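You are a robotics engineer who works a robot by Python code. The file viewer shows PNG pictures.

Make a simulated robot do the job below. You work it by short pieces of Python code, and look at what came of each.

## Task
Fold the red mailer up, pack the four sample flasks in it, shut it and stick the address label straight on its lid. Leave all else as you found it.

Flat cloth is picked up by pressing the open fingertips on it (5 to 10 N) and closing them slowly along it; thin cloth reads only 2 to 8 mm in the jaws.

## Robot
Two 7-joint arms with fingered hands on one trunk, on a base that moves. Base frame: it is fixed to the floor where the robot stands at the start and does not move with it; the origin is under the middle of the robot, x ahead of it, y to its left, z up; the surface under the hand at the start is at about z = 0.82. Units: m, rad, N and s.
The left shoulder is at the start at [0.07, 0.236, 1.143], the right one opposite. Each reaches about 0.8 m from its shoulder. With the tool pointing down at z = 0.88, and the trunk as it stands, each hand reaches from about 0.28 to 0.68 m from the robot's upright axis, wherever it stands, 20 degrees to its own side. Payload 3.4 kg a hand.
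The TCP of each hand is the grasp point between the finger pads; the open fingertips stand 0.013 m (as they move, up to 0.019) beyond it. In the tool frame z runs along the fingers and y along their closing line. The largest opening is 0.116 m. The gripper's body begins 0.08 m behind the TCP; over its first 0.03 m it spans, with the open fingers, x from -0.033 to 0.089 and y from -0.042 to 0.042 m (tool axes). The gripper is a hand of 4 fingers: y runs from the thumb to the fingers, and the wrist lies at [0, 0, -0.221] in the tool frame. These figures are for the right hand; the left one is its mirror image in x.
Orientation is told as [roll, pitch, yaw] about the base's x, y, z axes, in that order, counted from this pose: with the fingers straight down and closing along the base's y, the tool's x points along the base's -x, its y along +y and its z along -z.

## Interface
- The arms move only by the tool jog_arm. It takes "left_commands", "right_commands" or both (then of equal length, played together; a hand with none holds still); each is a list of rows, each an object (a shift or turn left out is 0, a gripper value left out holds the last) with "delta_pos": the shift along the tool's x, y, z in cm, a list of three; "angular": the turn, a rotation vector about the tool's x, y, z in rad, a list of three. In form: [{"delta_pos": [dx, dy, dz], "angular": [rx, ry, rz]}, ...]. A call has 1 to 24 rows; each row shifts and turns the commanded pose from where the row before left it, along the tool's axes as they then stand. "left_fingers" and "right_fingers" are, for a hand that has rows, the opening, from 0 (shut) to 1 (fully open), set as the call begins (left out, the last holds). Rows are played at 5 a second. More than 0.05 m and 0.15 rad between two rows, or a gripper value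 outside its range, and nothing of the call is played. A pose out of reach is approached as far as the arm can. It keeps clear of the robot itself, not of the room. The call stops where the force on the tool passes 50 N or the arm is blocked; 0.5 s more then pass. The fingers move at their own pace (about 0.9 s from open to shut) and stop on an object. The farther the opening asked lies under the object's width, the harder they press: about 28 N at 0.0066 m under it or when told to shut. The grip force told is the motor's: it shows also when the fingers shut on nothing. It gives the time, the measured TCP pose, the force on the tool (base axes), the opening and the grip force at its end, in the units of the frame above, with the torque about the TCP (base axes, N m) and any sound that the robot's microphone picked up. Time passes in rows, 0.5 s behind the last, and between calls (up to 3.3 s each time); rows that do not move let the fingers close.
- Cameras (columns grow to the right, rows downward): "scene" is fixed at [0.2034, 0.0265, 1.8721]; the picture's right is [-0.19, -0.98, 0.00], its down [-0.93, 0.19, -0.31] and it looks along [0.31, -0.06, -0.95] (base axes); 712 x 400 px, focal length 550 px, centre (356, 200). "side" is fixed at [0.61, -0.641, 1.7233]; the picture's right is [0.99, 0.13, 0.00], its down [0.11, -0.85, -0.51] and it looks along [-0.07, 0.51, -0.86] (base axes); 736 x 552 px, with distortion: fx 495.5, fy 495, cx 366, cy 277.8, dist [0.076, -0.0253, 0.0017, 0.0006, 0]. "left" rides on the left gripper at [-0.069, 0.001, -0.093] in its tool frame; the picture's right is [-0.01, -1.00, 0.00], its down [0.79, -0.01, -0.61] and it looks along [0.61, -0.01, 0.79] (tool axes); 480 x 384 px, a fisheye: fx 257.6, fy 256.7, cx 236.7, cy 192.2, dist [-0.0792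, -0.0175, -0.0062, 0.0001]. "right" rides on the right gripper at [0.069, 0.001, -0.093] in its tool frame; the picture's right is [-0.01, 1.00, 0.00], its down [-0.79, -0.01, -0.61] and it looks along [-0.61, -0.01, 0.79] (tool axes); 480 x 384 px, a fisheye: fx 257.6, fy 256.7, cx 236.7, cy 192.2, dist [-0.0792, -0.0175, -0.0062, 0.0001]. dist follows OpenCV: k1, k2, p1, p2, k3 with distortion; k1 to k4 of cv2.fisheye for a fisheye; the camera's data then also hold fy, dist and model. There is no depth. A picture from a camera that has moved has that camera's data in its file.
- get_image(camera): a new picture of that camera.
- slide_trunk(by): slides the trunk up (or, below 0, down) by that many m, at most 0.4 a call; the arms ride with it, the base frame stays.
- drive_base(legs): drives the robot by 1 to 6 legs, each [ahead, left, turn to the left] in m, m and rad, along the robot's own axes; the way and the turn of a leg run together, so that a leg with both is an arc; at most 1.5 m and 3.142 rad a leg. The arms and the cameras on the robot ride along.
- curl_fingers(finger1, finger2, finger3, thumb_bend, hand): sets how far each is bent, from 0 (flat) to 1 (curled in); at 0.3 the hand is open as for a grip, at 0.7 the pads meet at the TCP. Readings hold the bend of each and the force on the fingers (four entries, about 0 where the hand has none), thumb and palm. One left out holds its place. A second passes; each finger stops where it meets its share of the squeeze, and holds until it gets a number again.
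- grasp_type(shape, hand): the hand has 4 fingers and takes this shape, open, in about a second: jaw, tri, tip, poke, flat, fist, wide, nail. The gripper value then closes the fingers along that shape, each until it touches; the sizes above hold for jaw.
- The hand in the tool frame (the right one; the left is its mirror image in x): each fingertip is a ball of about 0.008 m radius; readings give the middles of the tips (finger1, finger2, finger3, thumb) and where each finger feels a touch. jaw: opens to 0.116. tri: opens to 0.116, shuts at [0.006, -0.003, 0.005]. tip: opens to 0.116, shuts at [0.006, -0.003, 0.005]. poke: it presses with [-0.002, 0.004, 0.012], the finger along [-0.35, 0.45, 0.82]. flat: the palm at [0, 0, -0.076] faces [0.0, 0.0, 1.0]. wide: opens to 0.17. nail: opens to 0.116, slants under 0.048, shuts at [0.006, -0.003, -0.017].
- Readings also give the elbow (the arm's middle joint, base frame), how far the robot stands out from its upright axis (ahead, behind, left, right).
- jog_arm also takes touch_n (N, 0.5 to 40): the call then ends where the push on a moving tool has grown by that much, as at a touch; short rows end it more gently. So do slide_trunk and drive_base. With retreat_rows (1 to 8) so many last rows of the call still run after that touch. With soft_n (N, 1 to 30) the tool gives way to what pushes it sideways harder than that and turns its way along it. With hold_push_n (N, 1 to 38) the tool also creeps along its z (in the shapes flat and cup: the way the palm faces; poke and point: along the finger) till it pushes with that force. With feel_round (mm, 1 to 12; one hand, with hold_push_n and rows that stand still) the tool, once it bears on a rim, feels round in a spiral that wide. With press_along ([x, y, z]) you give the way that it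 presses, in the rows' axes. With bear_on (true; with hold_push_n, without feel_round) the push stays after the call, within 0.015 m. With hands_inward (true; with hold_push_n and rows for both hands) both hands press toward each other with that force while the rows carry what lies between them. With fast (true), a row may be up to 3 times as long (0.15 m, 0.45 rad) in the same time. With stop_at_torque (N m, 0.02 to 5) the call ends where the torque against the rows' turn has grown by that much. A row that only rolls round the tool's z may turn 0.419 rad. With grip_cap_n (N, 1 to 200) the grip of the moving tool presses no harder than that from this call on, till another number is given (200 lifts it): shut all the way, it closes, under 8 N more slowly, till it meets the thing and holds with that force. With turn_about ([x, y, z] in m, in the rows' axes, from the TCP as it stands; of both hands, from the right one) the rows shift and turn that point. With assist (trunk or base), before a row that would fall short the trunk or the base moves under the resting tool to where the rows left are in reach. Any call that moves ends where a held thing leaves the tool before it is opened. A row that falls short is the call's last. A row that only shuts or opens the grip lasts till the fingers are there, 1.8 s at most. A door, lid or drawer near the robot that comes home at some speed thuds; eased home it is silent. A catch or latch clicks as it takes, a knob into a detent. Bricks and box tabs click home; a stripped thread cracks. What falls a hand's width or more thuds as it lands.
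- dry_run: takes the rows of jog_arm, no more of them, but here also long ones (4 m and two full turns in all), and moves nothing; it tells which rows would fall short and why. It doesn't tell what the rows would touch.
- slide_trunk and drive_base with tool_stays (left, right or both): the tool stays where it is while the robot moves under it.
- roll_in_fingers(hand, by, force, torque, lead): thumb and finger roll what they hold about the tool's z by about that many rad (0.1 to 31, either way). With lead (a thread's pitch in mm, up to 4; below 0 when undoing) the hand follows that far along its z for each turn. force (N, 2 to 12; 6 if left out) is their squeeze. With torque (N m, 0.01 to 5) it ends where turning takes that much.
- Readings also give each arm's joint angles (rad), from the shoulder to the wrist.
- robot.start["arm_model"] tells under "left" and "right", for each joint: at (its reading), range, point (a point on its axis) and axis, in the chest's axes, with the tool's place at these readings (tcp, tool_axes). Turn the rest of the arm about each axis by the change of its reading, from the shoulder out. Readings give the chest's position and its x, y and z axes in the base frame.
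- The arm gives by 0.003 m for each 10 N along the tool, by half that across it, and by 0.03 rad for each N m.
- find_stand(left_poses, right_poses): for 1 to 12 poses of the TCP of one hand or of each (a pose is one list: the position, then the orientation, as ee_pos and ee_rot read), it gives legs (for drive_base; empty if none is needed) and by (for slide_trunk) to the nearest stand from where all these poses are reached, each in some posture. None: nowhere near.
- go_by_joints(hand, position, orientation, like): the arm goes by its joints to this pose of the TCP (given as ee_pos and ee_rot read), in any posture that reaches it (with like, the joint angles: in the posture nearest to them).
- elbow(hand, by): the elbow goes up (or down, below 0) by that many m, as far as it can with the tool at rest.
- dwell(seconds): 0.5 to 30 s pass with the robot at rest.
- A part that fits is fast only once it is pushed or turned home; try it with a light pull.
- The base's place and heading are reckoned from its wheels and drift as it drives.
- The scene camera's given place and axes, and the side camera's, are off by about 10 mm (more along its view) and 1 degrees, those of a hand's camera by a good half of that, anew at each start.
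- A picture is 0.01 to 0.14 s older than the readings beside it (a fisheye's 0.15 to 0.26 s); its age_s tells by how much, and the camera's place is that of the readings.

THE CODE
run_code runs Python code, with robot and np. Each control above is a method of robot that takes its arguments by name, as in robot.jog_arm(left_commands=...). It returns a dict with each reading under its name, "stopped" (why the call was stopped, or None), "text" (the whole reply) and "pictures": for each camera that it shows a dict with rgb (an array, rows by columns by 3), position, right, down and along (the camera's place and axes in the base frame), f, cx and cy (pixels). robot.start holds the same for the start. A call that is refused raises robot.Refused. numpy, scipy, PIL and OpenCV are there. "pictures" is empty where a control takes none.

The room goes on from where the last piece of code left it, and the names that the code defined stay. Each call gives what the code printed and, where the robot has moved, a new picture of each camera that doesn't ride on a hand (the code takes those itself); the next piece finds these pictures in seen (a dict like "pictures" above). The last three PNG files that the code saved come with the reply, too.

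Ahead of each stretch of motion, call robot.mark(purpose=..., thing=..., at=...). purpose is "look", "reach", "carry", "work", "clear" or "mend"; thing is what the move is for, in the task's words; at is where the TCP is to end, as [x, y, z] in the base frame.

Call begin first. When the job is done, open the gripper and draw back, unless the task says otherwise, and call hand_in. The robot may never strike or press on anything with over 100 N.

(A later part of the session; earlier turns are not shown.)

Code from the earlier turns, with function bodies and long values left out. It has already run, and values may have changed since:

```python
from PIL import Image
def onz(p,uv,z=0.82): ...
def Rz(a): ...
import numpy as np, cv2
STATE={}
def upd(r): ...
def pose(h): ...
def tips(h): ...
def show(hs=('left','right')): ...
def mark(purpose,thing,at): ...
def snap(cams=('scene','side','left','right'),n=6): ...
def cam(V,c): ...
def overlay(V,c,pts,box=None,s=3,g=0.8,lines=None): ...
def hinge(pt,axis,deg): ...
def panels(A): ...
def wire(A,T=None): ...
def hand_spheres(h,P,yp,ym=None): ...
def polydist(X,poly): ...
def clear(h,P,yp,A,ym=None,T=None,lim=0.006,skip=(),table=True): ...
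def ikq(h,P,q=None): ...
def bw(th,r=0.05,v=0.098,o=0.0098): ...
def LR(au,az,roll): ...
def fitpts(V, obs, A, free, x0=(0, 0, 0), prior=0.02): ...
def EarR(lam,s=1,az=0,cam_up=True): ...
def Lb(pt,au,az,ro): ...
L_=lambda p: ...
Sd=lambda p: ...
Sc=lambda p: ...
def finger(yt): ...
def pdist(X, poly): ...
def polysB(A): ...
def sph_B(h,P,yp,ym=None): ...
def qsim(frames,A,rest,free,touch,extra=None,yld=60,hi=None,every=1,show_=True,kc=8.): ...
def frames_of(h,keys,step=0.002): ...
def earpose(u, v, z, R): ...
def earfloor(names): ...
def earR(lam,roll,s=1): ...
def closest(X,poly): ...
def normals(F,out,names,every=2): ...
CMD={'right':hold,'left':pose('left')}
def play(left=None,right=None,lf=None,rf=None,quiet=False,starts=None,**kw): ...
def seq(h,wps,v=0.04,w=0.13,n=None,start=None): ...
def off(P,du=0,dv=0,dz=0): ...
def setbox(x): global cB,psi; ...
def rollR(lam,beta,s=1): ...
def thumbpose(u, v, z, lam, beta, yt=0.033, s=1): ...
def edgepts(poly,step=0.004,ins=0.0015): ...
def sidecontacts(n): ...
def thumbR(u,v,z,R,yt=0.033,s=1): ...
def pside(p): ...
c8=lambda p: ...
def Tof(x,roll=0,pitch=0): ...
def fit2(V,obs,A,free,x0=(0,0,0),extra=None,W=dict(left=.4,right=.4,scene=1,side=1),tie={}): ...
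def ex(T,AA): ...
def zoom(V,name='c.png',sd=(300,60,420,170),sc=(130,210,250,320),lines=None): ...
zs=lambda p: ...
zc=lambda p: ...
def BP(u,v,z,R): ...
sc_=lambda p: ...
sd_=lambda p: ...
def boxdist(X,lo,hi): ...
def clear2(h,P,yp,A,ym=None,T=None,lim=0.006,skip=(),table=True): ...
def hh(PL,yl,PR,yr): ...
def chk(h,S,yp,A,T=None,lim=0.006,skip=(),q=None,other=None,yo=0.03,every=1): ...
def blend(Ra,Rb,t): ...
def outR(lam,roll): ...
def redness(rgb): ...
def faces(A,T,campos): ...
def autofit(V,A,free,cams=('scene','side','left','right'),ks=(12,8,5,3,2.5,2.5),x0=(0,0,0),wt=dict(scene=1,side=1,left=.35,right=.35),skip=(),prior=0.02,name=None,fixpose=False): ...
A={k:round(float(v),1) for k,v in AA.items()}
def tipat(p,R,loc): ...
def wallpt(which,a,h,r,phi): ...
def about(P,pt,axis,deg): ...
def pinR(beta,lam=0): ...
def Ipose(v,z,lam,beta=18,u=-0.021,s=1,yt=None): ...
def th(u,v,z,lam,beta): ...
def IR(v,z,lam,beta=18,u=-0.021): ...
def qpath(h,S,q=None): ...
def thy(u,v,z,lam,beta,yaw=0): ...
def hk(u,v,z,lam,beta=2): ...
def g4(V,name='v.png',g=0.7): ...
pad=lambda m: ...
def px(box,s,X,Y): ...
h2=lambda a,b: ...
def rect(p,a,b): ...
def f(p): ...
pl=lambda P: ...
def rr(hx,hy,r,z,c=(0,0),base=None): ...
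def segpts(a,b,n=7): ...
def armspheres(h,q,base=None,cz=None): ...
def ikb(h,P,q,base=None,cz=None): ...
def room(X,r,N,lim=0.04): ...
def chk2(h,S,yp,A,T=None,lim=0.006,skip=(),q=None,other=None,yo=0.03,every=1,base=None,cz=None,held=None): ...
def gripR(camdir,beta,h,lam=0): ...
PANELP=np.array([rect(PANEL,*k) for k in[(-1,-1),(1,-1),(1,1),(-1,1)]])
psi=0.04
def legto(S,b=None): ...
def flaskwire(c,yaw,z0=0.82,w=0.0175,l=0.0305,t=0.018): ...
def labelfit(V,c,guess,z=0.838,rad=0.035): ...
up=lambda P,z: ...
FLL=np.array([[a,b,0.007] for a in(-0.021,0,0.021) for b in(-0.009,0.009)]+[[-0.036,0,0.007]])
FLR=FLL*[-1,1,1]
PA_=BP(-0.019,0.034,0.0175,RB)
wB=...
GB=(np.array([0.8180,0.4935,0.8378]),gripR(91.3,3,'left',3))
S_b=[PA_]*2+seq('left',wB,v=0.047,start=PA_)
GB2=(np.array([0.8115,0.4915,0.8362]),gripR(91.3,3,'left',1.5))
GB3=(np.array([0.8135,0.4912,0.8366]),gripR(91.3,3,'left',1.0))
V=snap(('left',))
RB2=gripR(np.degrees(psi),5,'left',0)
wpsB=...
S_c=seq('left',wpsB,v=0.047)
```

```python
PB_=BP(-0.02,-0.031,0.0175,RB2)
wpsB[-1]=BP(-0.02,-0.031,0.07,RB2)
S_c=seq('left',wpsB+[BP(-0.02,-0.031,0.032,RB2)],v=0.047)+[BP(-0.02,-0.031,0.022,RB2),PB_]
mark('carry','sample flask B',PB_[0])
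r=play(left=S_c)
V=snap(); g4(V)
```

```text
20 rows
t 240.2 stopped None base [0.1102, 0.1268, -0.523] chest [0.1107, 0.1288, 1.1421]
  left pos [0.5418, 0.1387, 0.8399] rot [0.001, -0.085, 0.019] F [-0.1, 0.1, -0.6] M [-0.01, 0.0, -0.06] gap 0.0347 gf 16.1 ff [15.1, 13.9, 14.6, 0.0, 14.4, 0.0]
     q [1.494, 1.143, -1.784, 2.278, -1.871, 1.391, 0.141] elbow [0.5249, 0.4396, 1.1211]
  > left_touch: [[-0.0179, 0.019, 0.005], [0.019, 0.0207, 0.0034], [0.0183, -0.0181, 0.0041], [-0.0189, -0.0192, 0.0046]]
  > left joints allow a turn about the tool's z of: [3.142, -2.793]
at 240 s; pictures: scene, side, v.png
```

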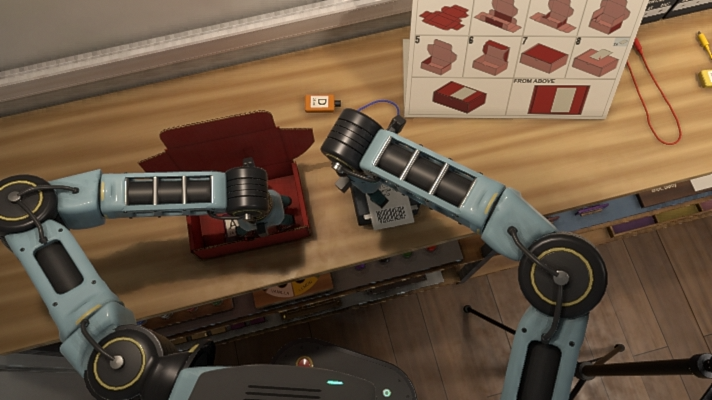

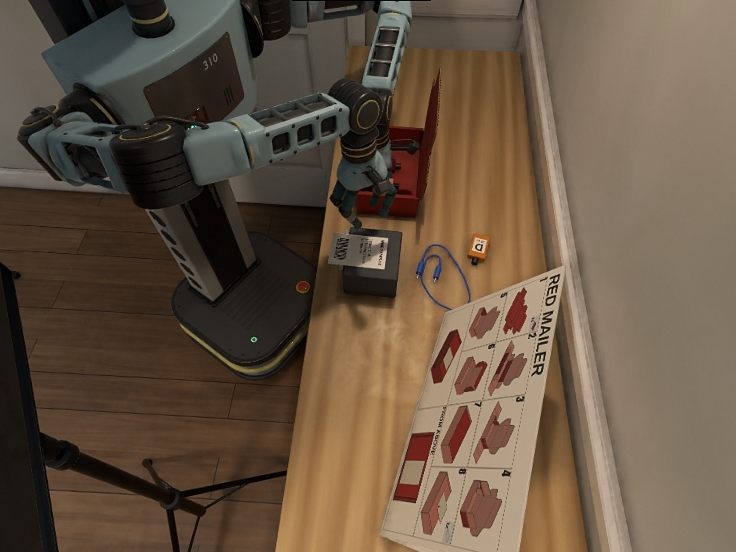

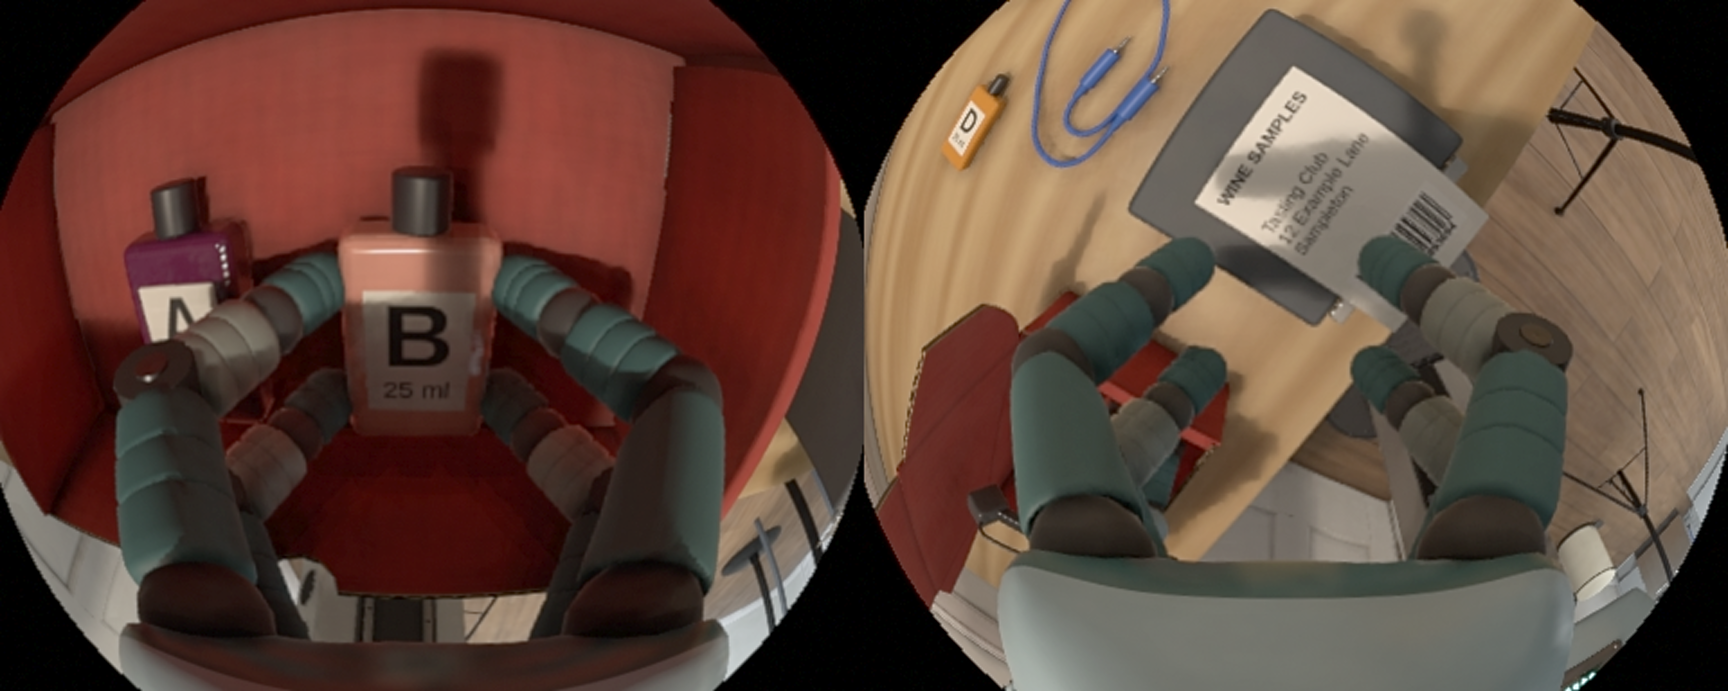

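```python
print(STATE['stands out'])
LP=(np.array([0.545,0.385,0.965]),gripR(-12,3,'left'))
S_o=[off(PB_,dz=-0.001)]*2+seq('left',[BP(-0.021,-0.03,0.065,RB2),BP(-0.026,0.0,0.11,gripR(np.degrees(psi),3,'left')),(np.array([0.535,0.30,0.955]),gripR(0,2,'left')),LP],v=0.047,start=PB_)
qL=chk2('left',S_o,0.032,A,lim=0.015,other=[CMD['right']])
S2=(0.145,0.07,0.12); S3=(0.165,-0.10,0.05)
def bpath(a,b,n=5): return [tuple(np.array(a)+(np.array(b)-np.array(a))*t) for t in np.linspace(1/n,1,n)]
b0=STATE['robot x, y, heading']
qL=chk2('left',[LP]*5,0.032,A,q=qL,base=bpath(b0,S2),lim=0.02)
qR=chk2('right',[CMD['right']]*5,0.027,A,base=bpath(b0,S2),every=2)
GD=(np.array([0.7740,-0.007,0.8368]),gripR(-101.7,4,'right',-3))
S_d=seq('right',[(np.array([0.70,-0.04,0.95]),gripR(-90,6,'right')),up(GD,0.04),GD],v=0.045)
qD=chk2('right',S_d,0.034,A,q=qR,base=S2,lim=0.02)
```

```text
[0.534, 0.263, 0.539, 0.296]
0 [0.542 0.139 0.839] e0 j [ 2.26 -1.87  1.39  0.13] el [0.52 0.44 1.12] | f1t-floor:5 f2d-floor:13 f2t-floor:2 f3d-floor:13 f3t-floor:2 tht-floor:5 f2p-front:13 f3p-front:13 cam-lid:13 f3p-eFR:14 f3p-t1R:11 thp-t1R:11 f3d-t2R:14 f3p-t2R:10 thd-t2R:14 thp-t2R:10 f1t-table:8 f2t-table:5 f3t-table:5 tht-table:8 |   | wrist/block:77
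1 [0.542 0.139 0.839] e0 j [ 2.26 -1.87  1.39  0.13] el [0.52 0.44 1.12] | f1t-floor:5 f2d-floor:13 f2t-floor:2 f3d-floor:13 f3t-floor:2 tht-floor:5 f2p-front:13 f3p-front:13 cam-lid:13 f3p-eFR:14 f3p-t1R:11 thp-t1R:11 f3d-t2R:14 f3p-t2R:10 thd-t2R:14 thp-t2R:10 f1t-table:8 f2t-table:5 f3t-table:5 tht-table:8 |   | wrist/block:77
2 [0.542 0.14  0.868] e0 j [ 2.29 -1.79  1.44  0.12] el [0.52 0.44 1.13] |  |   | wrist/block:76
3 [0.539 0.149 0.911] e0 j [ 2.33 -1.66  1.53  0.08] el [0.51 0.45 1.15] |  |   | wrist/wrist:70
4 [0.536 0.18  0.937] e0 j [ 2.38 -1.56  1.59 -0.  ] el [0.49 0.48 1.15] |  |   | wrist/wrist:94
5 [0.535 0.222 0.946] e0 j [ 2.44 -1.54  1.63 -0.14] el [0.45 0.52 1.15] |  |   | wrist/wrist:133
6 [0.535 0.27  0.951] e0 j [ 2.47 -1.52  1.66 -0.32] el [0.41 0.55 1.14] |  |   | wrist/wrist:180
7 [0.535 0.315 0.957] e0 j [ 2.47 -1.51  1.7  -0.54] el [0.36 0.56 1.13] |  |   | wrist/wrist:225
8 [0.541 0.359 0.962] e0 j [ 2.43 -1.52  1.73 -0.84] el [0.32 0.57 1.12] |  |  elb-LEVER:40 | wrist/wrist:270
9 [0.545 0.385 0.965] e0 j [ 2.39 -1.52  1.74 -1.01] el [0.3  0.57 1.12] |  |  elb-LEVER:36 | wrist/wrist:297
0 [0.545 0.385 0.965] e0 j [ 2.34 -1.52  1.71 -0.98] el [0.31 0.58 1.13] |  |  elb-WALL:39 elb-LEVER:39
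1 [0.545 0.385 0.965] e0 j [ 2.28 -1.51  1.68 -0.97] el [0.31 0.58 1.14] |  |  elb-WALL:35
2 [0.545 0.385 0.965] e0 j [ 2.2  -1.51  1.64 -0.98] el [0.3  0.58 1.15] |  |  elb-WALL:36
3 [0.545 0.385 0.965] e0 j [ 2.1  -1.5   1.61 -1.01] el [0.3  0.58 1.16] |  |  
4 [0.545 0.385 0.965] e0 j [ 2.   -1.49  1.59 -1.05] el [0.29 0.57 1.16] |  |  
0 [ 0.532 -0.06   0.982] e0 j [ 1.63 -1.3   1.41  0.33] el [ 0.31 -0.25  1.25] |  |  
2 [ 0.532 -0.06   0.982] e0 j [ 1.96 -1.31  1.42  0.57] el [ 0.37 -0.29  1.26] |  |  
4 [ 0.532 -0.06   0.982] e0 j [ 2.24 -1.32  1.47  0.79] el [ 0.43 -0.32  1.26] |  |  
0 [ 0.552 -0.06   0.981] e0 j [ 2.16 -1.32  1.47  0.8 ] el [ 0.44 -0.31  1.26] |  |  
1 [ 0.585 -0.058  0.978] e0 j [ 2.01 -1.31  1.46  0.81] el [ 0.45 -0.3   1.25] |  |  
2 [ 0.616 -0.055  0.973] e0 j [ 1.86 -1.3   1.45  0.84] el [ 0.46 -0.29  1.25] |  |  
3 [ 0.647 -0.05   0.967] e0 j [ 1.7  -1.28  1.44  0.86] el [ 0.47 -0.27  1.24] |  |  
4 [ 0.676 -0.045  0.958] e0 j [ 1.53 -1.25  1.43  0.88] el [ 0.48 -0.25  1.24] |  |  
5 [ 0.705 -0.039  0.948] e0 j [ 1.35 -1.23  1.43  0.89] el [ 0.49 -0.23  1.22] |  |  
6 [ 0.74  -0.025  0.927] e0 j [ 1.05 -1.19  1.44  0.83] el [ 0.51 -0.19  1.2 ] |  |  
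7 [ 0.768 -0.01   0.896] e0 j [ 0.67 -1.16  1.46  0.74] el [ 0.51 -0.14  1.16] |  |  
8 [ 0.774 -0.007  0.862] e0 j [ 0.46 -1.15  1.45  0.69] el [ 0.51 -0.11  1.13] |  |  
9 [ 0.774 -0.007  0.837] e0 j [ 0.36 -1.15  1.43  0.65] el [ 0.51 -0.1   1.11] | f1d-table:18 f1t-table:7 f2d-table:16 f2t-table:4 f3d-table:12 f3t-table:1 thd-table:15 tht-table:3 |
at 240 s; pictures: none, as the robot has not moved
```

```python
LP=(np.array([0.545,0.375,0.965]),gripR(-12,3,'left'))
S_o=[off(PB_,dz=-0.001)]*2+seq('left',[BP(-0.021,-0.03,0.065,RB2),BP(-0.026,0.0,0.11,gripR(np.degrees(psi),3,'left')),(np.array([0.535,0.30,0.955]),gripR(0,2,'left')),LP],v=0.047,start=PB_)
mark('clear','sample flask B',LP[0])
r=play(left=S_o,lf=0.27)
mark('reach','sample flask D',pose('right')[0])
r=upd(robot.drive_base(legs=[legto(S2)],tool_stays='both')); show()
CMD['left']=pose('left'); CMD['right']=pose('right')
V=snap(); x,T,AA=autofit(V,A,['back','lid'],name='a.png')
for c in('right','scene','side'): print(c,labelfit(V,c,(0.774,-0.007),z=0.837))
```

```text
10 rows
t 242.7 stopped None base [0.1102, 0.1268, -0.523] chest [0.1111, 0.1295, 1.1418]
  left pos [0.5434, 0.3772, 0.9631] rot [-0.003, -0.053, -0.208] F [-1.2, -0.6, 0.9] M [-0.04, 0.03, 0.04] gap 0.0452 gf 0.0 ff [0.1, 0.0, 0.0, 0.0, 0.0, 0.0]
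     q [1.77, 2.135, -1.543, 2.419, -1.524, 1.735, -0.976] elbow [0.3017, 0.572, 1.1181]
  > left joints allow a turn about the tool's z of: [1.92, -3.84]
t 248.7 stopped None base [0.1445, 0.0727, 0.127] chest [0.145, 0.0725, 1.1426]
  left pos [0.54, 0.38, 0.9622] rot [-0.001, -0.051, -0.202] F [0.6, -0.3, 0.4] M [-0.03, 0.01, 0.02] gap 0.0452 gf 0.1 ff [0.0, 0.0, 0.0, 0.0, 0.0, 0.0]
     q [1.744, 1.14, -1.632, 2.03, -1.494, 1.58, -1.016] elbow [0.2908, 0.5686, 1.1661]
  right pos [0.5336, -0.0576, 0.9809] rot [0.002, 0.173, 2.197] F [0.1, -0.2, -0.1] M [0.02, 0.01, 0.03] gap 0.0379 gf 0.0 ff [0.1, 0.0, 0.0, 0.0, 0.1, 0.1]
     q [2.238, 0.846, -2.044, 2.262, -1.33, 1.471, 0.796] elbow [0.431, -0.3177, 1.2569]
pose [ 0.0005 -0.0001  0.0011] {'back': 84.7, 'lid': 1.4} n 1106 med 0.33
right (array([ 0.7757, -0.0059]), 78.7, 36.2, 26.4)
scene (array([ 0.7754, -0.0069]), 78.4, 36.3, 26.9)
side (array([ 0.7752, -0.0058]), 78.7, 36.4, 26.1)
at 249 s; pictures: scene, side, a.png, h_a.png
```

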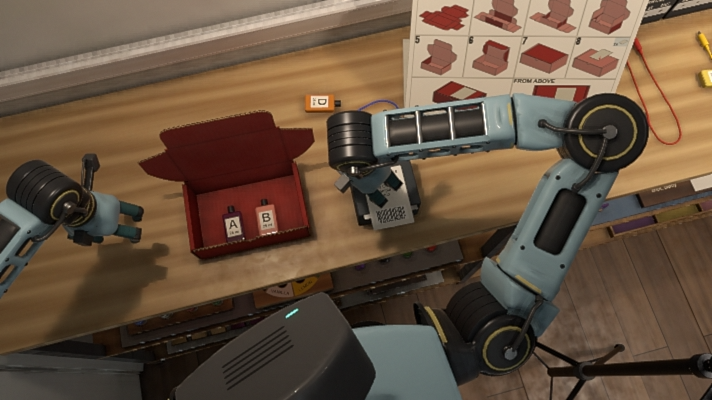

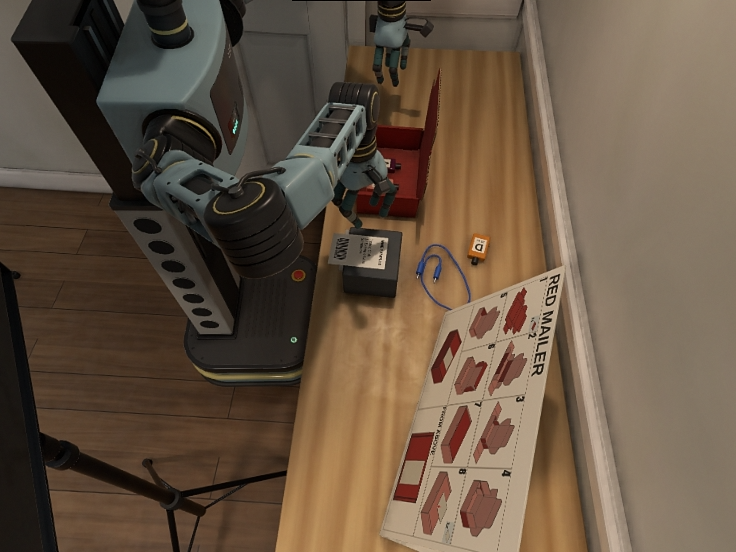

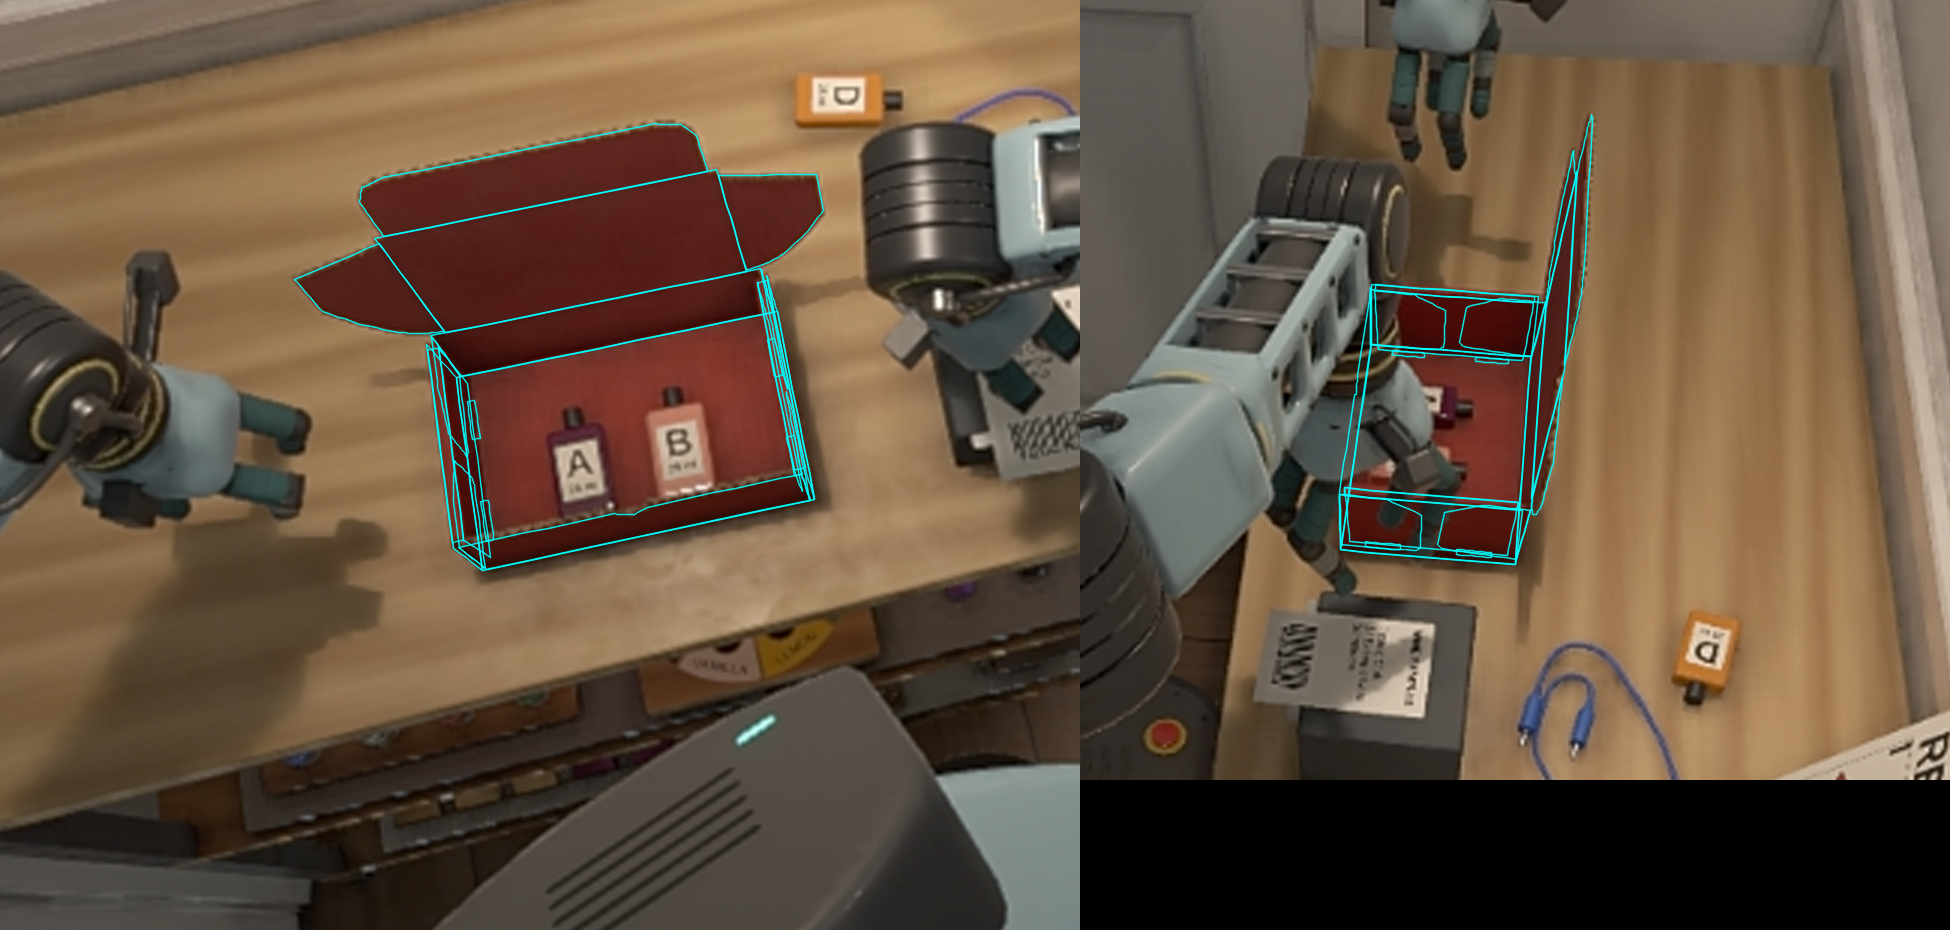

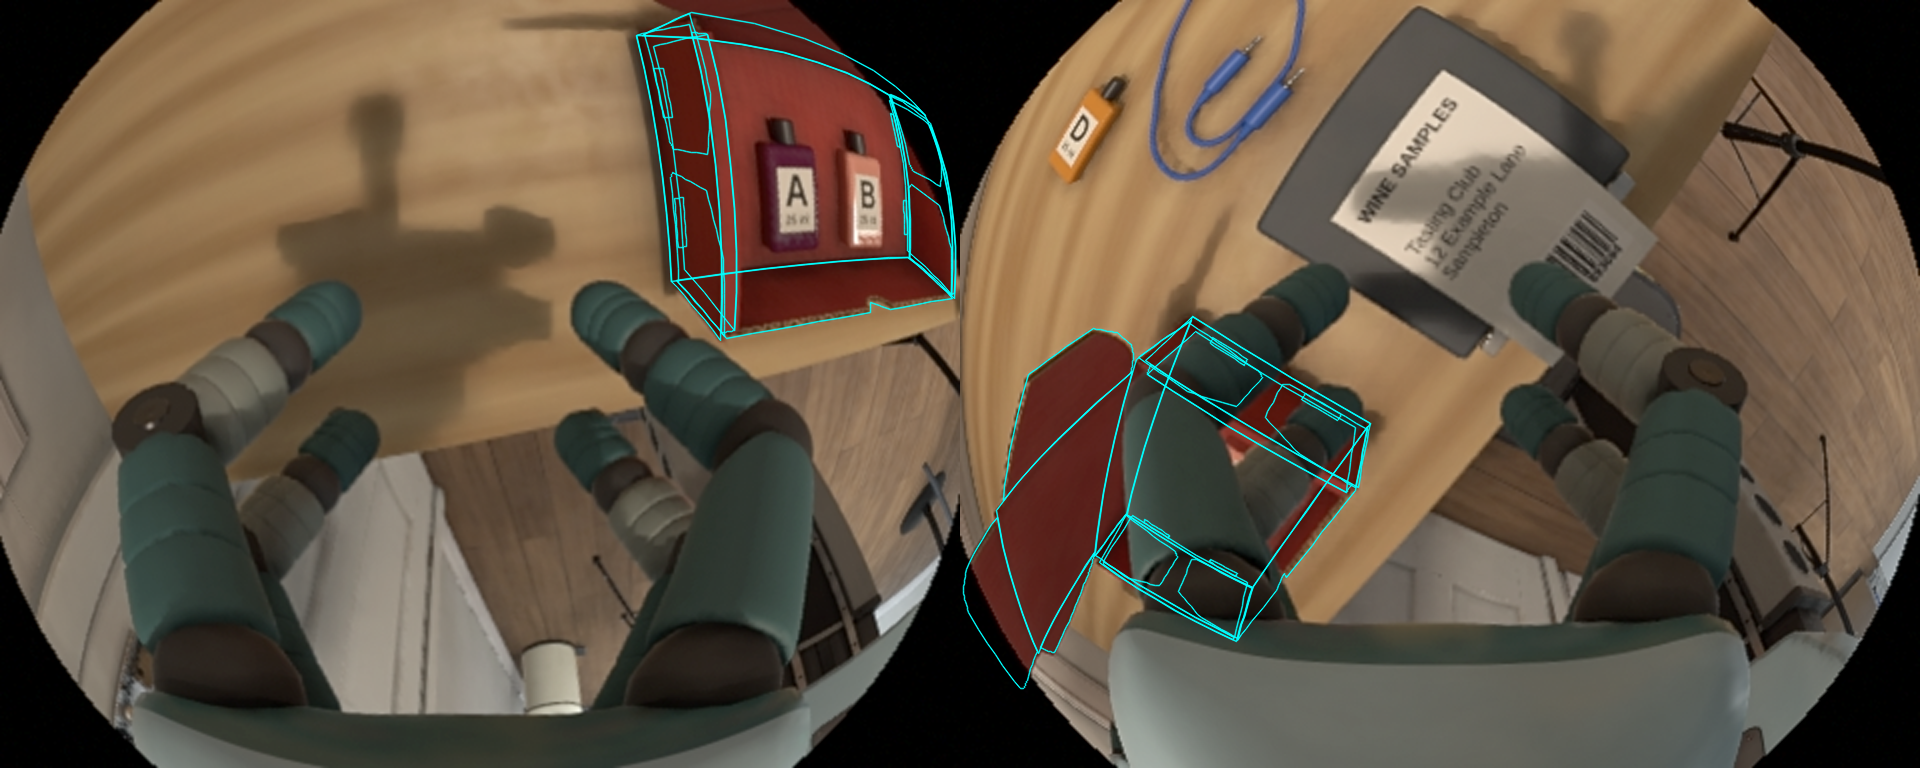

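```python
setbox(x); A.update(back=84.6,lid=1.4)
sd=cam(V,'side'); rgb=sd['rgb'].astype(int); ys,xs=np.where((rgb[...,2]-rgb[...,0]>15)&(np.arange(552)[:,None]>230)&(np.arange(552)[:,None]<320)&(np.arange(736)[None]>410)&(np.arange(736)[None]<480))
CAB=np.array([onz(sd,(a,b),0.823) for a,b in zip(xs,ys)])
GD=(np.array([0.7755,-0.0062,0.8372]),gripR(-101.4,4,'right',3))
X,r_,N=hand_spheres('right',GD,0.036); D_=np.linalg.norm(X[:,None]-CAB[None],axis=2)-r_[:,None]; print('cable',D_.min().round(3))
S_d=seq('right',[(np.array([0.70,-0.04,0.95]),gripR(-90,6,'right',1)),up(GD,0.04),GD],v=0.047)
qD=chk2('right',S_d,0.036,A,lim=0.02,every=3)
RBr=gripR(np.degrees(psi),5,'right')
wpsD=[up(GD,0.035),(np.array([0.70,-0.05,0.945]),gripR(-88,4,'right')),(np.array([0.58,-0.055,0.955]),gripR(-50,4,'right')),(np.array([0.535,0.04,0.945]),gripR(-18,4,'right')),BP(-0.024,0.02,0.105,RBr),BP(-0.02,0.034,0.07,RBr)]
chk2('right',seq('right',wpsD,start=GD,v=0.047),0.025,A,q=qD,lim=0.025,held=FLR,other=[CMD['left']])
if D_.min()>0.01:
    mark('reach','sample flask D',GD[0])
    r=play(right=S_d,rf=0.48)
    V2=snap(('right',)); Image.fromarray(overlay(V2,'right',None,None,2,lines=flaskwire(pose('right')[0],-101.4,w=0.0165,t=0.017))).save('b.png')
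    print(tips('right'))
```

```text
box [0.5625 0.1706 0.823 ] 0.0169
cable 0.024
0 [ 0.552 -0.057  0.98 ] e0 j [ 2.17 -1.33  1.47  0.8 ] el [ 0.44 -0.31  1.26] |  |  
3 [ 0.643 -0.049  0.967] e0 j [ 1.75 -1.29  1.43  0.87] el [ 0.47 -0.27  1.25] |  |  
6 [ 0.737 -0.026  0.929] e0 j [ 1.18 -1.24  1.39  0.89] el [ 0.51 -0.2   1.21] |  |  
9 [ 0.776 -0.006  0.837] e0 j [ 0.77 -1.24  1.27  0.86] el [ 0.52 -0.14  1.14] | f1d-table:15 f1t-table:4 f2d-table:12 f2t-table:1 f3d-table:16 f3t-table:5 thd-table:19 tht-table:7 |  
0 [ 0.776 -0.006  0.863] e0 j [ 0.81 -1.23  1.31  0.87] el [ 0.52 -0.15  1.16] |  |   | cam/wrist:312
1 [ 0.766 -0.013  0.897] e0 j [ 0.94 -1.22  1.36  0.85] el [ 0.51 -0.17  1.18] |  |   | cam/wrist:320
2 [ 0.734 -0.035  0.928] e0 j [ 1.22 -1.23  1.38  0.86] el [ 0.5  -0.21  1.21] |  |   | wrist/wrist:331
3 [ 0.702 -0.05   0.945] e0 j [ 1.43 -1.24  1.4   0.85] el [ 0.49 -0.25  1.22] |  |   | wrist/wrist:331
4 [ 0.678 -0.052  0.948] e0 j [ 1.57 -1.26  1.39  0.82] el [ 0.48 -0.26  1.23] |  |   | wrist/wrist:324
5 [ 0.654 -0.053  0.951] e0 j [ 1.7  -1.28  1.38  0.77] el [ 0.47 -0.28  1.23] |  |   | wrist/wrist:318
6 [ 0.632 -0.054  0.953] e0 j [ 1.81 -1.3   1.38  0.73] el [ 0.46 -0.29  1.24] |  |   | wrist/wrist:313
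7 [ 0.612 -0.054  0.954] e0 j [ 1.91 -1.32  1.38  0.68] el [ 0.46 -0.3   1.24] | f3p-dustR:22 |   | wrist/wrist:310
8 [ 0.594 -0.055  0.955] e0 j [ 2.   -1.33  1.38  0.61] el [ 0.45 -0.31  1.24] |  |   | wrist/wrist:308
9 [ 0.58  -0.055  0.955] e0 j [ 2.06 -1.35  1.38  0.54] el [ 0.44 -0.31  1.24] |  |   | wrist/wrist:308
10 [ 0.567 -0.049  0.954] e0 j [ 2.11 -1.35  1.37  0.48] el [ 0.44 -0.32  1.24] |  |   | wrist/wrist:302
11 [ 0.555 -0.033  0.953] e0 j [ 2.14 -1.35  1.36  0.43] el [ 0.45 -0.31  1.24] |  |   | wrist/wrist:287
12 [ 0.545 -0.011  0.95 ] e0 j [ 2.15 -1.35  1.34  0.4 ] el [ 0.46 -0.29  1.24] |  |   | wrist/wrist:266
13 [0.537 0.015 0.948] e0 j [ 2.13 -1.35  1.32  0.35] el [ 0.47 -0.27  1.24] |  |   | wrist/wrist:242
14 [0.535 0.042 0.945] e0 j [ 2.08 -1.35  1.3   0.29] el [ 0.48 -0.25  1.24] |  |   | wrist/wrist:217
15 [0.535 0.079 0.942] e0 j [ 1.98 -1.34  1.29  0.24] el [ 0.49 -0.21  1.24] |  |   | wrist/wrist:180
16 [0.536 0.128 0.939] e0 j [ 1.84 -1.33  1.29  0.18] el [ 0.5  -0.16  1.24] |  |   | wrist/wrist:134
17 [0.537 0.171 0.933] e0 j [ 1.69 -1.33  1.3   0.1 ] el [ 0.5  -0.12  1.23] | cam-tuck:24 |   | wrist/wrist:93
18 [0.539 0.196 0.92 ] e0 j [ 1.59 -1.35  1.29  0.04] el [ 0.5  -0.1   1.22] | cam-lid:22 cam-tuck:21 |  flask-front:24  | wrist/wrist:72
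19 [0.542 0.204 0.893] e0 j [ 1.54 -1.38  1.25  0.04] el [ 0.5  -0.09  1.2 ] | f2d-front:21 f2t-front:19 f3d-front:20 f3t-front:19 cam-lid:16 cam-tuck:21 |  flask-front:16  | wrist/wrist:72
10 rows
t 251.8 stopped None base [0.1445, 0.0728, 0.127] chest [0.1465, 0.0738, 1.1435]
  right pos [0.7767, -0.0093, 0.8371] rot [-0.052, 0.07, 1.372] F [0.1, 0.4, 1.9] M [0.09, 0.03, -0.03] gap 0.0548 gf 0.0 ff [0.0, 1.2, 0.1, 0.0, 0.0, 0.1]
     q [1.625, 0.216, -2.079, 0.82, -1.267, 1.269, 0.883] elbow [0.5192, -0.1508, 1.1467]
  > right_touch: [-, [-0.0222, 0.0388, 0.014], -, -]
  > right joints allow a turn about the tool's z of: [2.094, -3.84]
[[ 0.73758454 -0.02199425  0.83252868]
 [ 0.74499132  0.01602559  0.82879614]
 [ 0.81566487  0.00291172  0.83307106]
 [ 0.80857949 -0.03550352  0.83503997]]
at 252 s; pictures: scene, side, b.png
```

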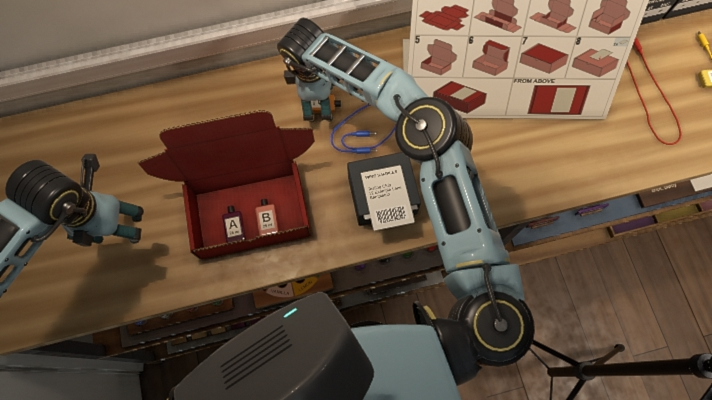

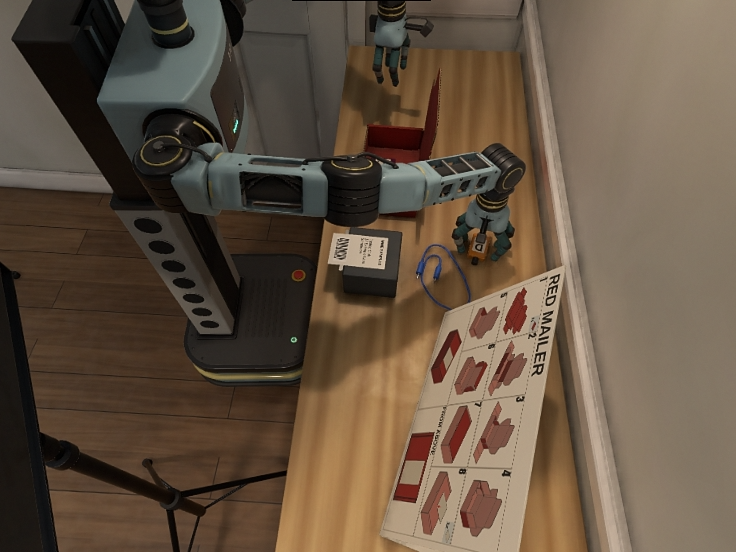

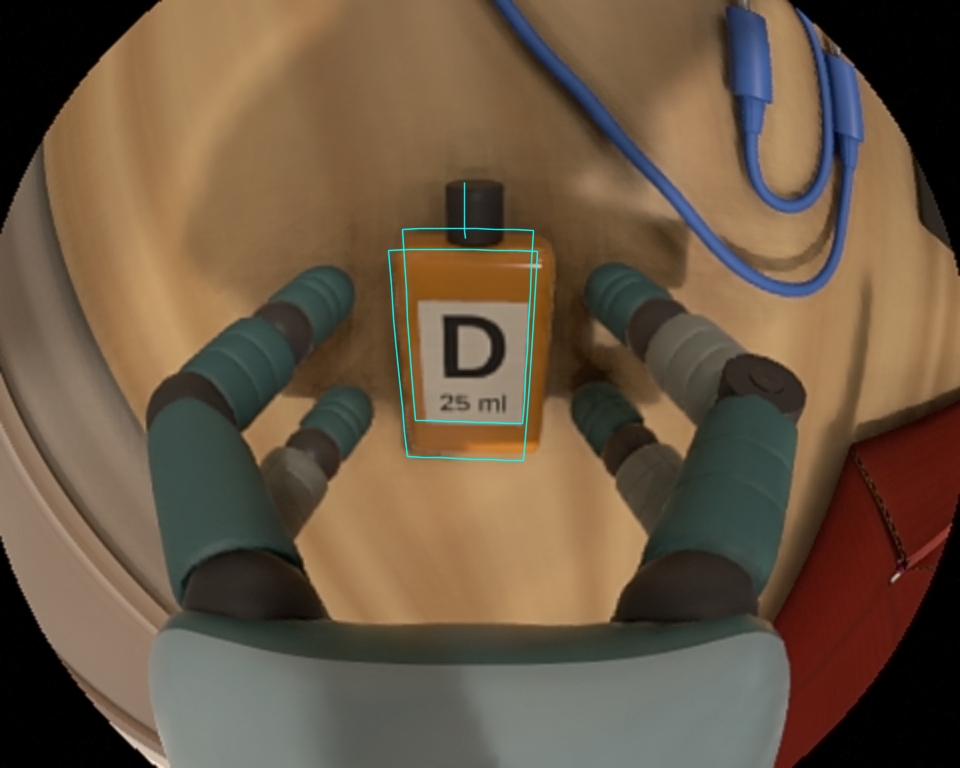

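```python
for c in('left','scene'):
    print(c,labelfit(V,c,(0.543,0.205),z=0.8405,rad=0.026),labelfit(V,c,(0.542,0.139),z=0.8405,rad=0.026))
GD2=(np.array([0.7750,-0.0052,0.8366]),gripR(-101.4,3,'right',1.5))
mark('reach','sample flask D',GD2[0])
r=play(right=[GD2]*4,rf=0,grip_cap_n=16)
zD=pose('right')[0][2]
RBr=gripR(np.degrees(psi),4.5,'right',1.5)
if 0.026<STATE['right_finger_gap']<0.04:
    wpsD=[up(GD2,0.035),(np.array([0.70,-0.055,0.945]),gripR(-88,4,'right')),(np.array([0.58,-0.06,0.955]),gripR(-50,4,'right')),(np.array([0.535,0.04,0.945]),gripR(-18,4,'right')),BP(-0.024,0.02,0.105,RBr),BP(-0.019,0.034,0.055,RBr)]
    S_c=seq('right',wpsD,v=0.047)
    mark('carry','sample flask D',S_c[-1][0])
    r=play(right=S_c)
V=snap(); g4(V)
```

```text
left (array([0.5413, 0.2058]), 1.4, 36.1, 26.8) (array([0.5374, 0.1414]), 0.0, 42.8, 30.4)
scene (array([0.5409, 0.2045]), 1.5, 37.0, 27.1) (array([0.5418, 0.1393]), 1.1, 36.0, 26.4)
4 rows
t 253.2 stopped None base [0.1445, 0.0727, 0.127] chest [0.1467, 0.0737, 1.1435]
  right pos [0.7763, -0.0076, 0.8354] rot [-0.033, 0.052, 1.371] F [-0.2, 0.7, -0.2] M [0.02, 0.02, -0.03] gap 0.0331 gf 15.9 ff [10.3, 9.6, 9.1, 0.0, 10.8, 0.0]
     q [1.614, 0.216, -2.066, 0.803, -1.251, 1.274, 0.862] elbow [0.5185, -0.1532, 1.1419]
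  > left_mean force: [0.09, -0.09, -0.06]
  > right_mean force: [-0.18, -0.19, -0.07]
  > right_touch: [[0.0186, 0.0197, 0.0051], [-0.0187, 0.0185, 0.0048], [-0.0197, -0.0191, 0.0048], [0.0182, -0.0177, 0.0044]]
  > right joints allow a turn about the tool's z of: [2.269, -3.84]
21 rows
t 258.4 stopped None base [0.1445, 0.0728, 0.127] chest [0.1456, 0.0747, 1.1426]
  right pos [0.5424, 0.202, 0.8794] rot [-0.029, 0.076, -3.122] F [-0.6, 0.3, -0.2] M [0.0, 0.0, 0.01] gap 0.0333 gf 16.1 ff [15.2, 14.0, 13.9, 0.1, 15.4, 0.0]
     q [1.81, 0.016, -1.927, 1.583, -1.408, 1.201, 0.051] elbow [0.5084, -0.0962, 1.1963]
  > right_touch: [[0.0196, 0.0197, 0.004], [-0.0188, 0.0195, 0.0035], [-0.0186, -0.0187, 0.0033], [0.0192, -0.0178, 0.0031]]
  > right joints allow a turn about the tool's z of: [2.967, -2.967]
at 258 s; pictures: scene, side, v.png
```

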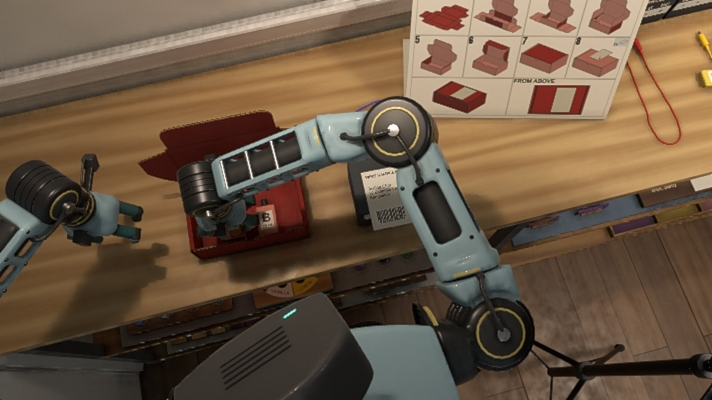

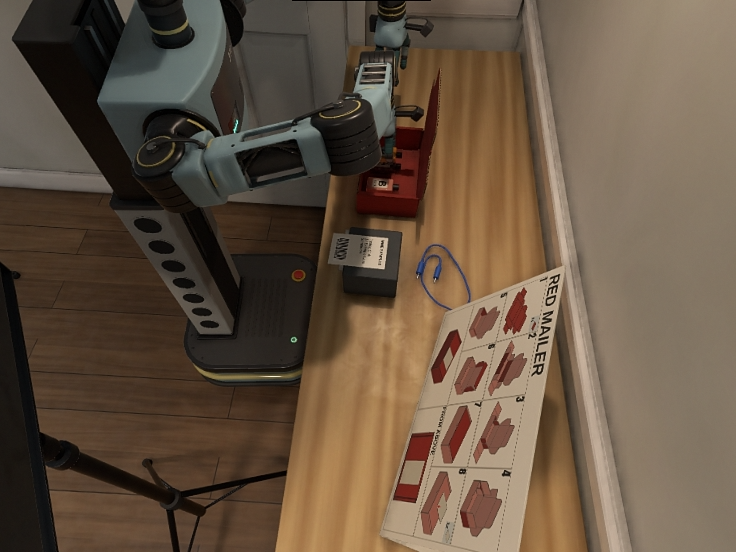

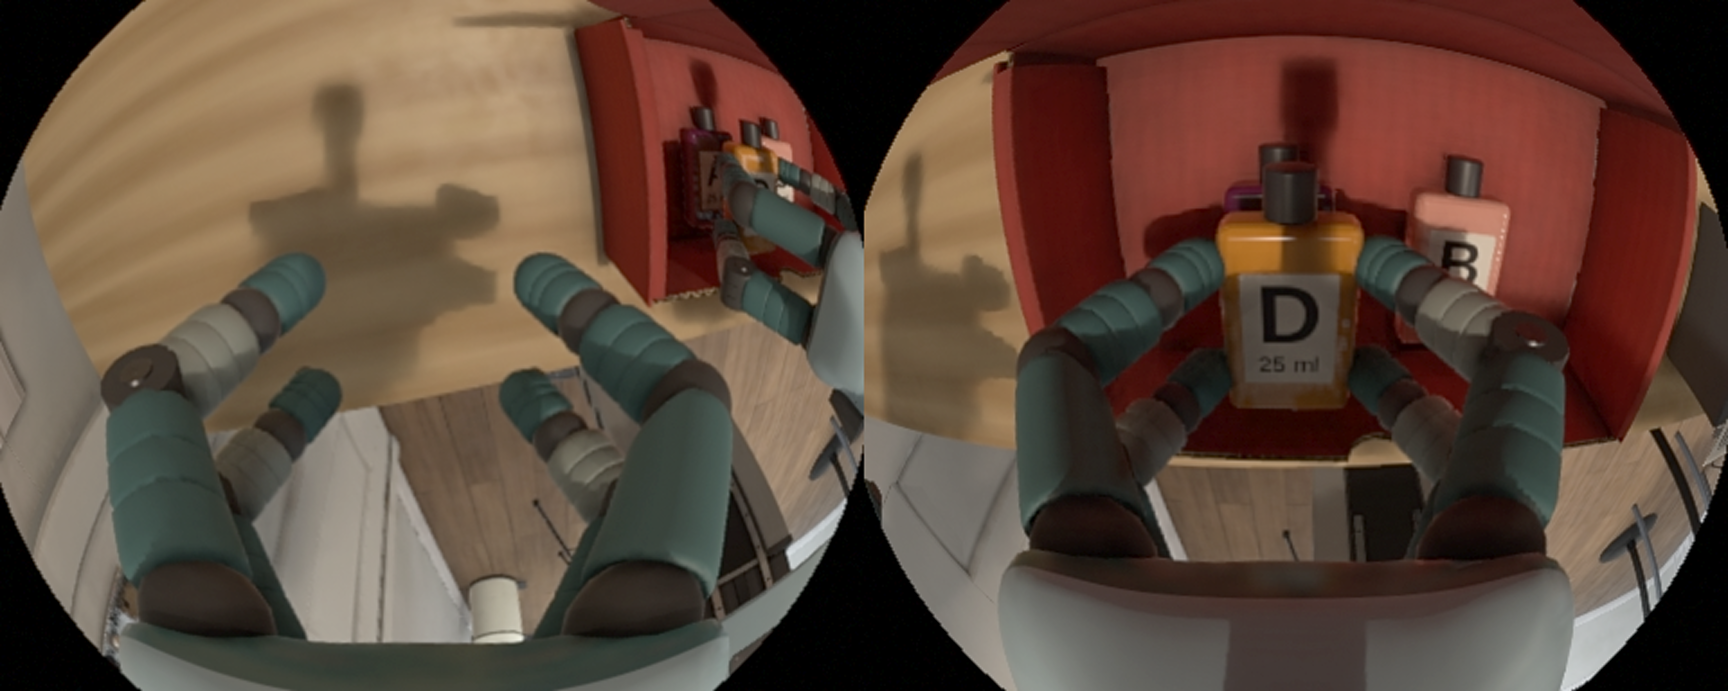

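```python
PD_=(np.array([0.5430,0.2055,0.8565]),RBr)
mark('carry','sample flask D',PD_[0])
r=play(right=[up(PD_,0.009),up(PD_,0.003),PD_])
# stand / grasp search for C
cC=np.array([0.658,-0.836])
def gripC(c,az,beta,lam,zt=0.8305):
    R=gripR(az,beta,'right',lam); return (np.array([c[0],c[1],zt])-R@np.array([-0.019,0,0.005]),R)
q0=np.array([1.6,0.9,-1.9,0.8,-1.3,1.0,0.0])
for S in [(0.165,-0.10,0.05),(0.175,-0.11,0.1),(0.17,-0.085,0.25)]:
    for cz in (1.143,1.06):
        o=[]
        for az,beta,lam in [(-103,25,5),(-103,35,5),(-103,45,5),(-90,25,5),(-90,35,5),(-90,45,3),(-80,35,3)]:
            P=gripC(cC,az,beta,lam); q,e,el,wr=ikb('right',P,q0,S,cz); sh=np.array([S[0],S[1],cz])+Rz(S[2])@[0.067,-0.2354,0]
            o.append('%.3f'%np.linalg.norm(P[0]-0.221*P[1][:,2]-sh))
        print(S,cz,o)
    col=np.array([[-0.263,-0.105,1.2],[-0.167,-0.105,1.2],[-0.06,-0.15,1.2],[0.067,-0.2354,1.15]])@Rz(S[2]).T+[S[0],S[1],0]
    print('  panel dist',pdist(col,PANELP).round(3))
```

```text
3 rows
t 259.5 stopped None base [0.1445, 0.0728, 0.127] chest [0.1456, 0.0746, 1.1426]
  right pos [0.5434, 0.2046, 0.8573] rot [-0.029, 0.078, -3.124] F [-0.4, 0.8, -0.8] M [0.0, -0.01, 0.0] gap 0.0333 gf 16.2 ff [15.2, 14.0, 13.9, 0.0, 15.3, 0.0]
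     q [1.77, -0.003, -1.958, 1.562, -1.44, 1.168, 0.058] elbow [0.507, -0.0892, 1.1855]
  > right_touch: [[0.0193, 0.0199, 0.0043], [-0.0189, 0.0191, 0.0044], [-0.0181, -0.0189, 0.0041], [0.0188, -0.0171, 0.0043]]
  > right joints allow a turn about the tool's z of: [2.967, -2.967]
(0.165, -0.1, 0.05) 1.143 ['0.600', '0.585', '0.575', '0.590', '0.568', '0.556', '0.562']
(0.165, -0.1, 0.05) 1.06 ['0.592', '0.574', '0.561', '0.581', '0.556', '0.542', '0.551']
  panel dist [0.096 0.076 0.13  0.194]
(0.175, -0.11, 0.1) 1.143 ['0.581', '0.566', '0.556', '0.571', '0.549', '0.537', '0.543']
(0.175, -0.11, 0.1) 1.06 ['0.573', '0.555', '0.541', '0.562', '0.537', '0.522', '0.532']
  panel dist [0.069 0.068 0.138 0.209]
(0.17, -0.085, 0.25) 1.143 ['0.594', '0.576', '0.563', '0.585', '0.561', '0.547', '0.556']
(0.17, -0.085, 0.25) 1.06 ['0.586', '0.565', '0.549', '0.577', '0.549', '0.532', '0.545']
  panel dist [0.049 0.08  0.164 0.255]
at 259 s; pictures: scene, side
```

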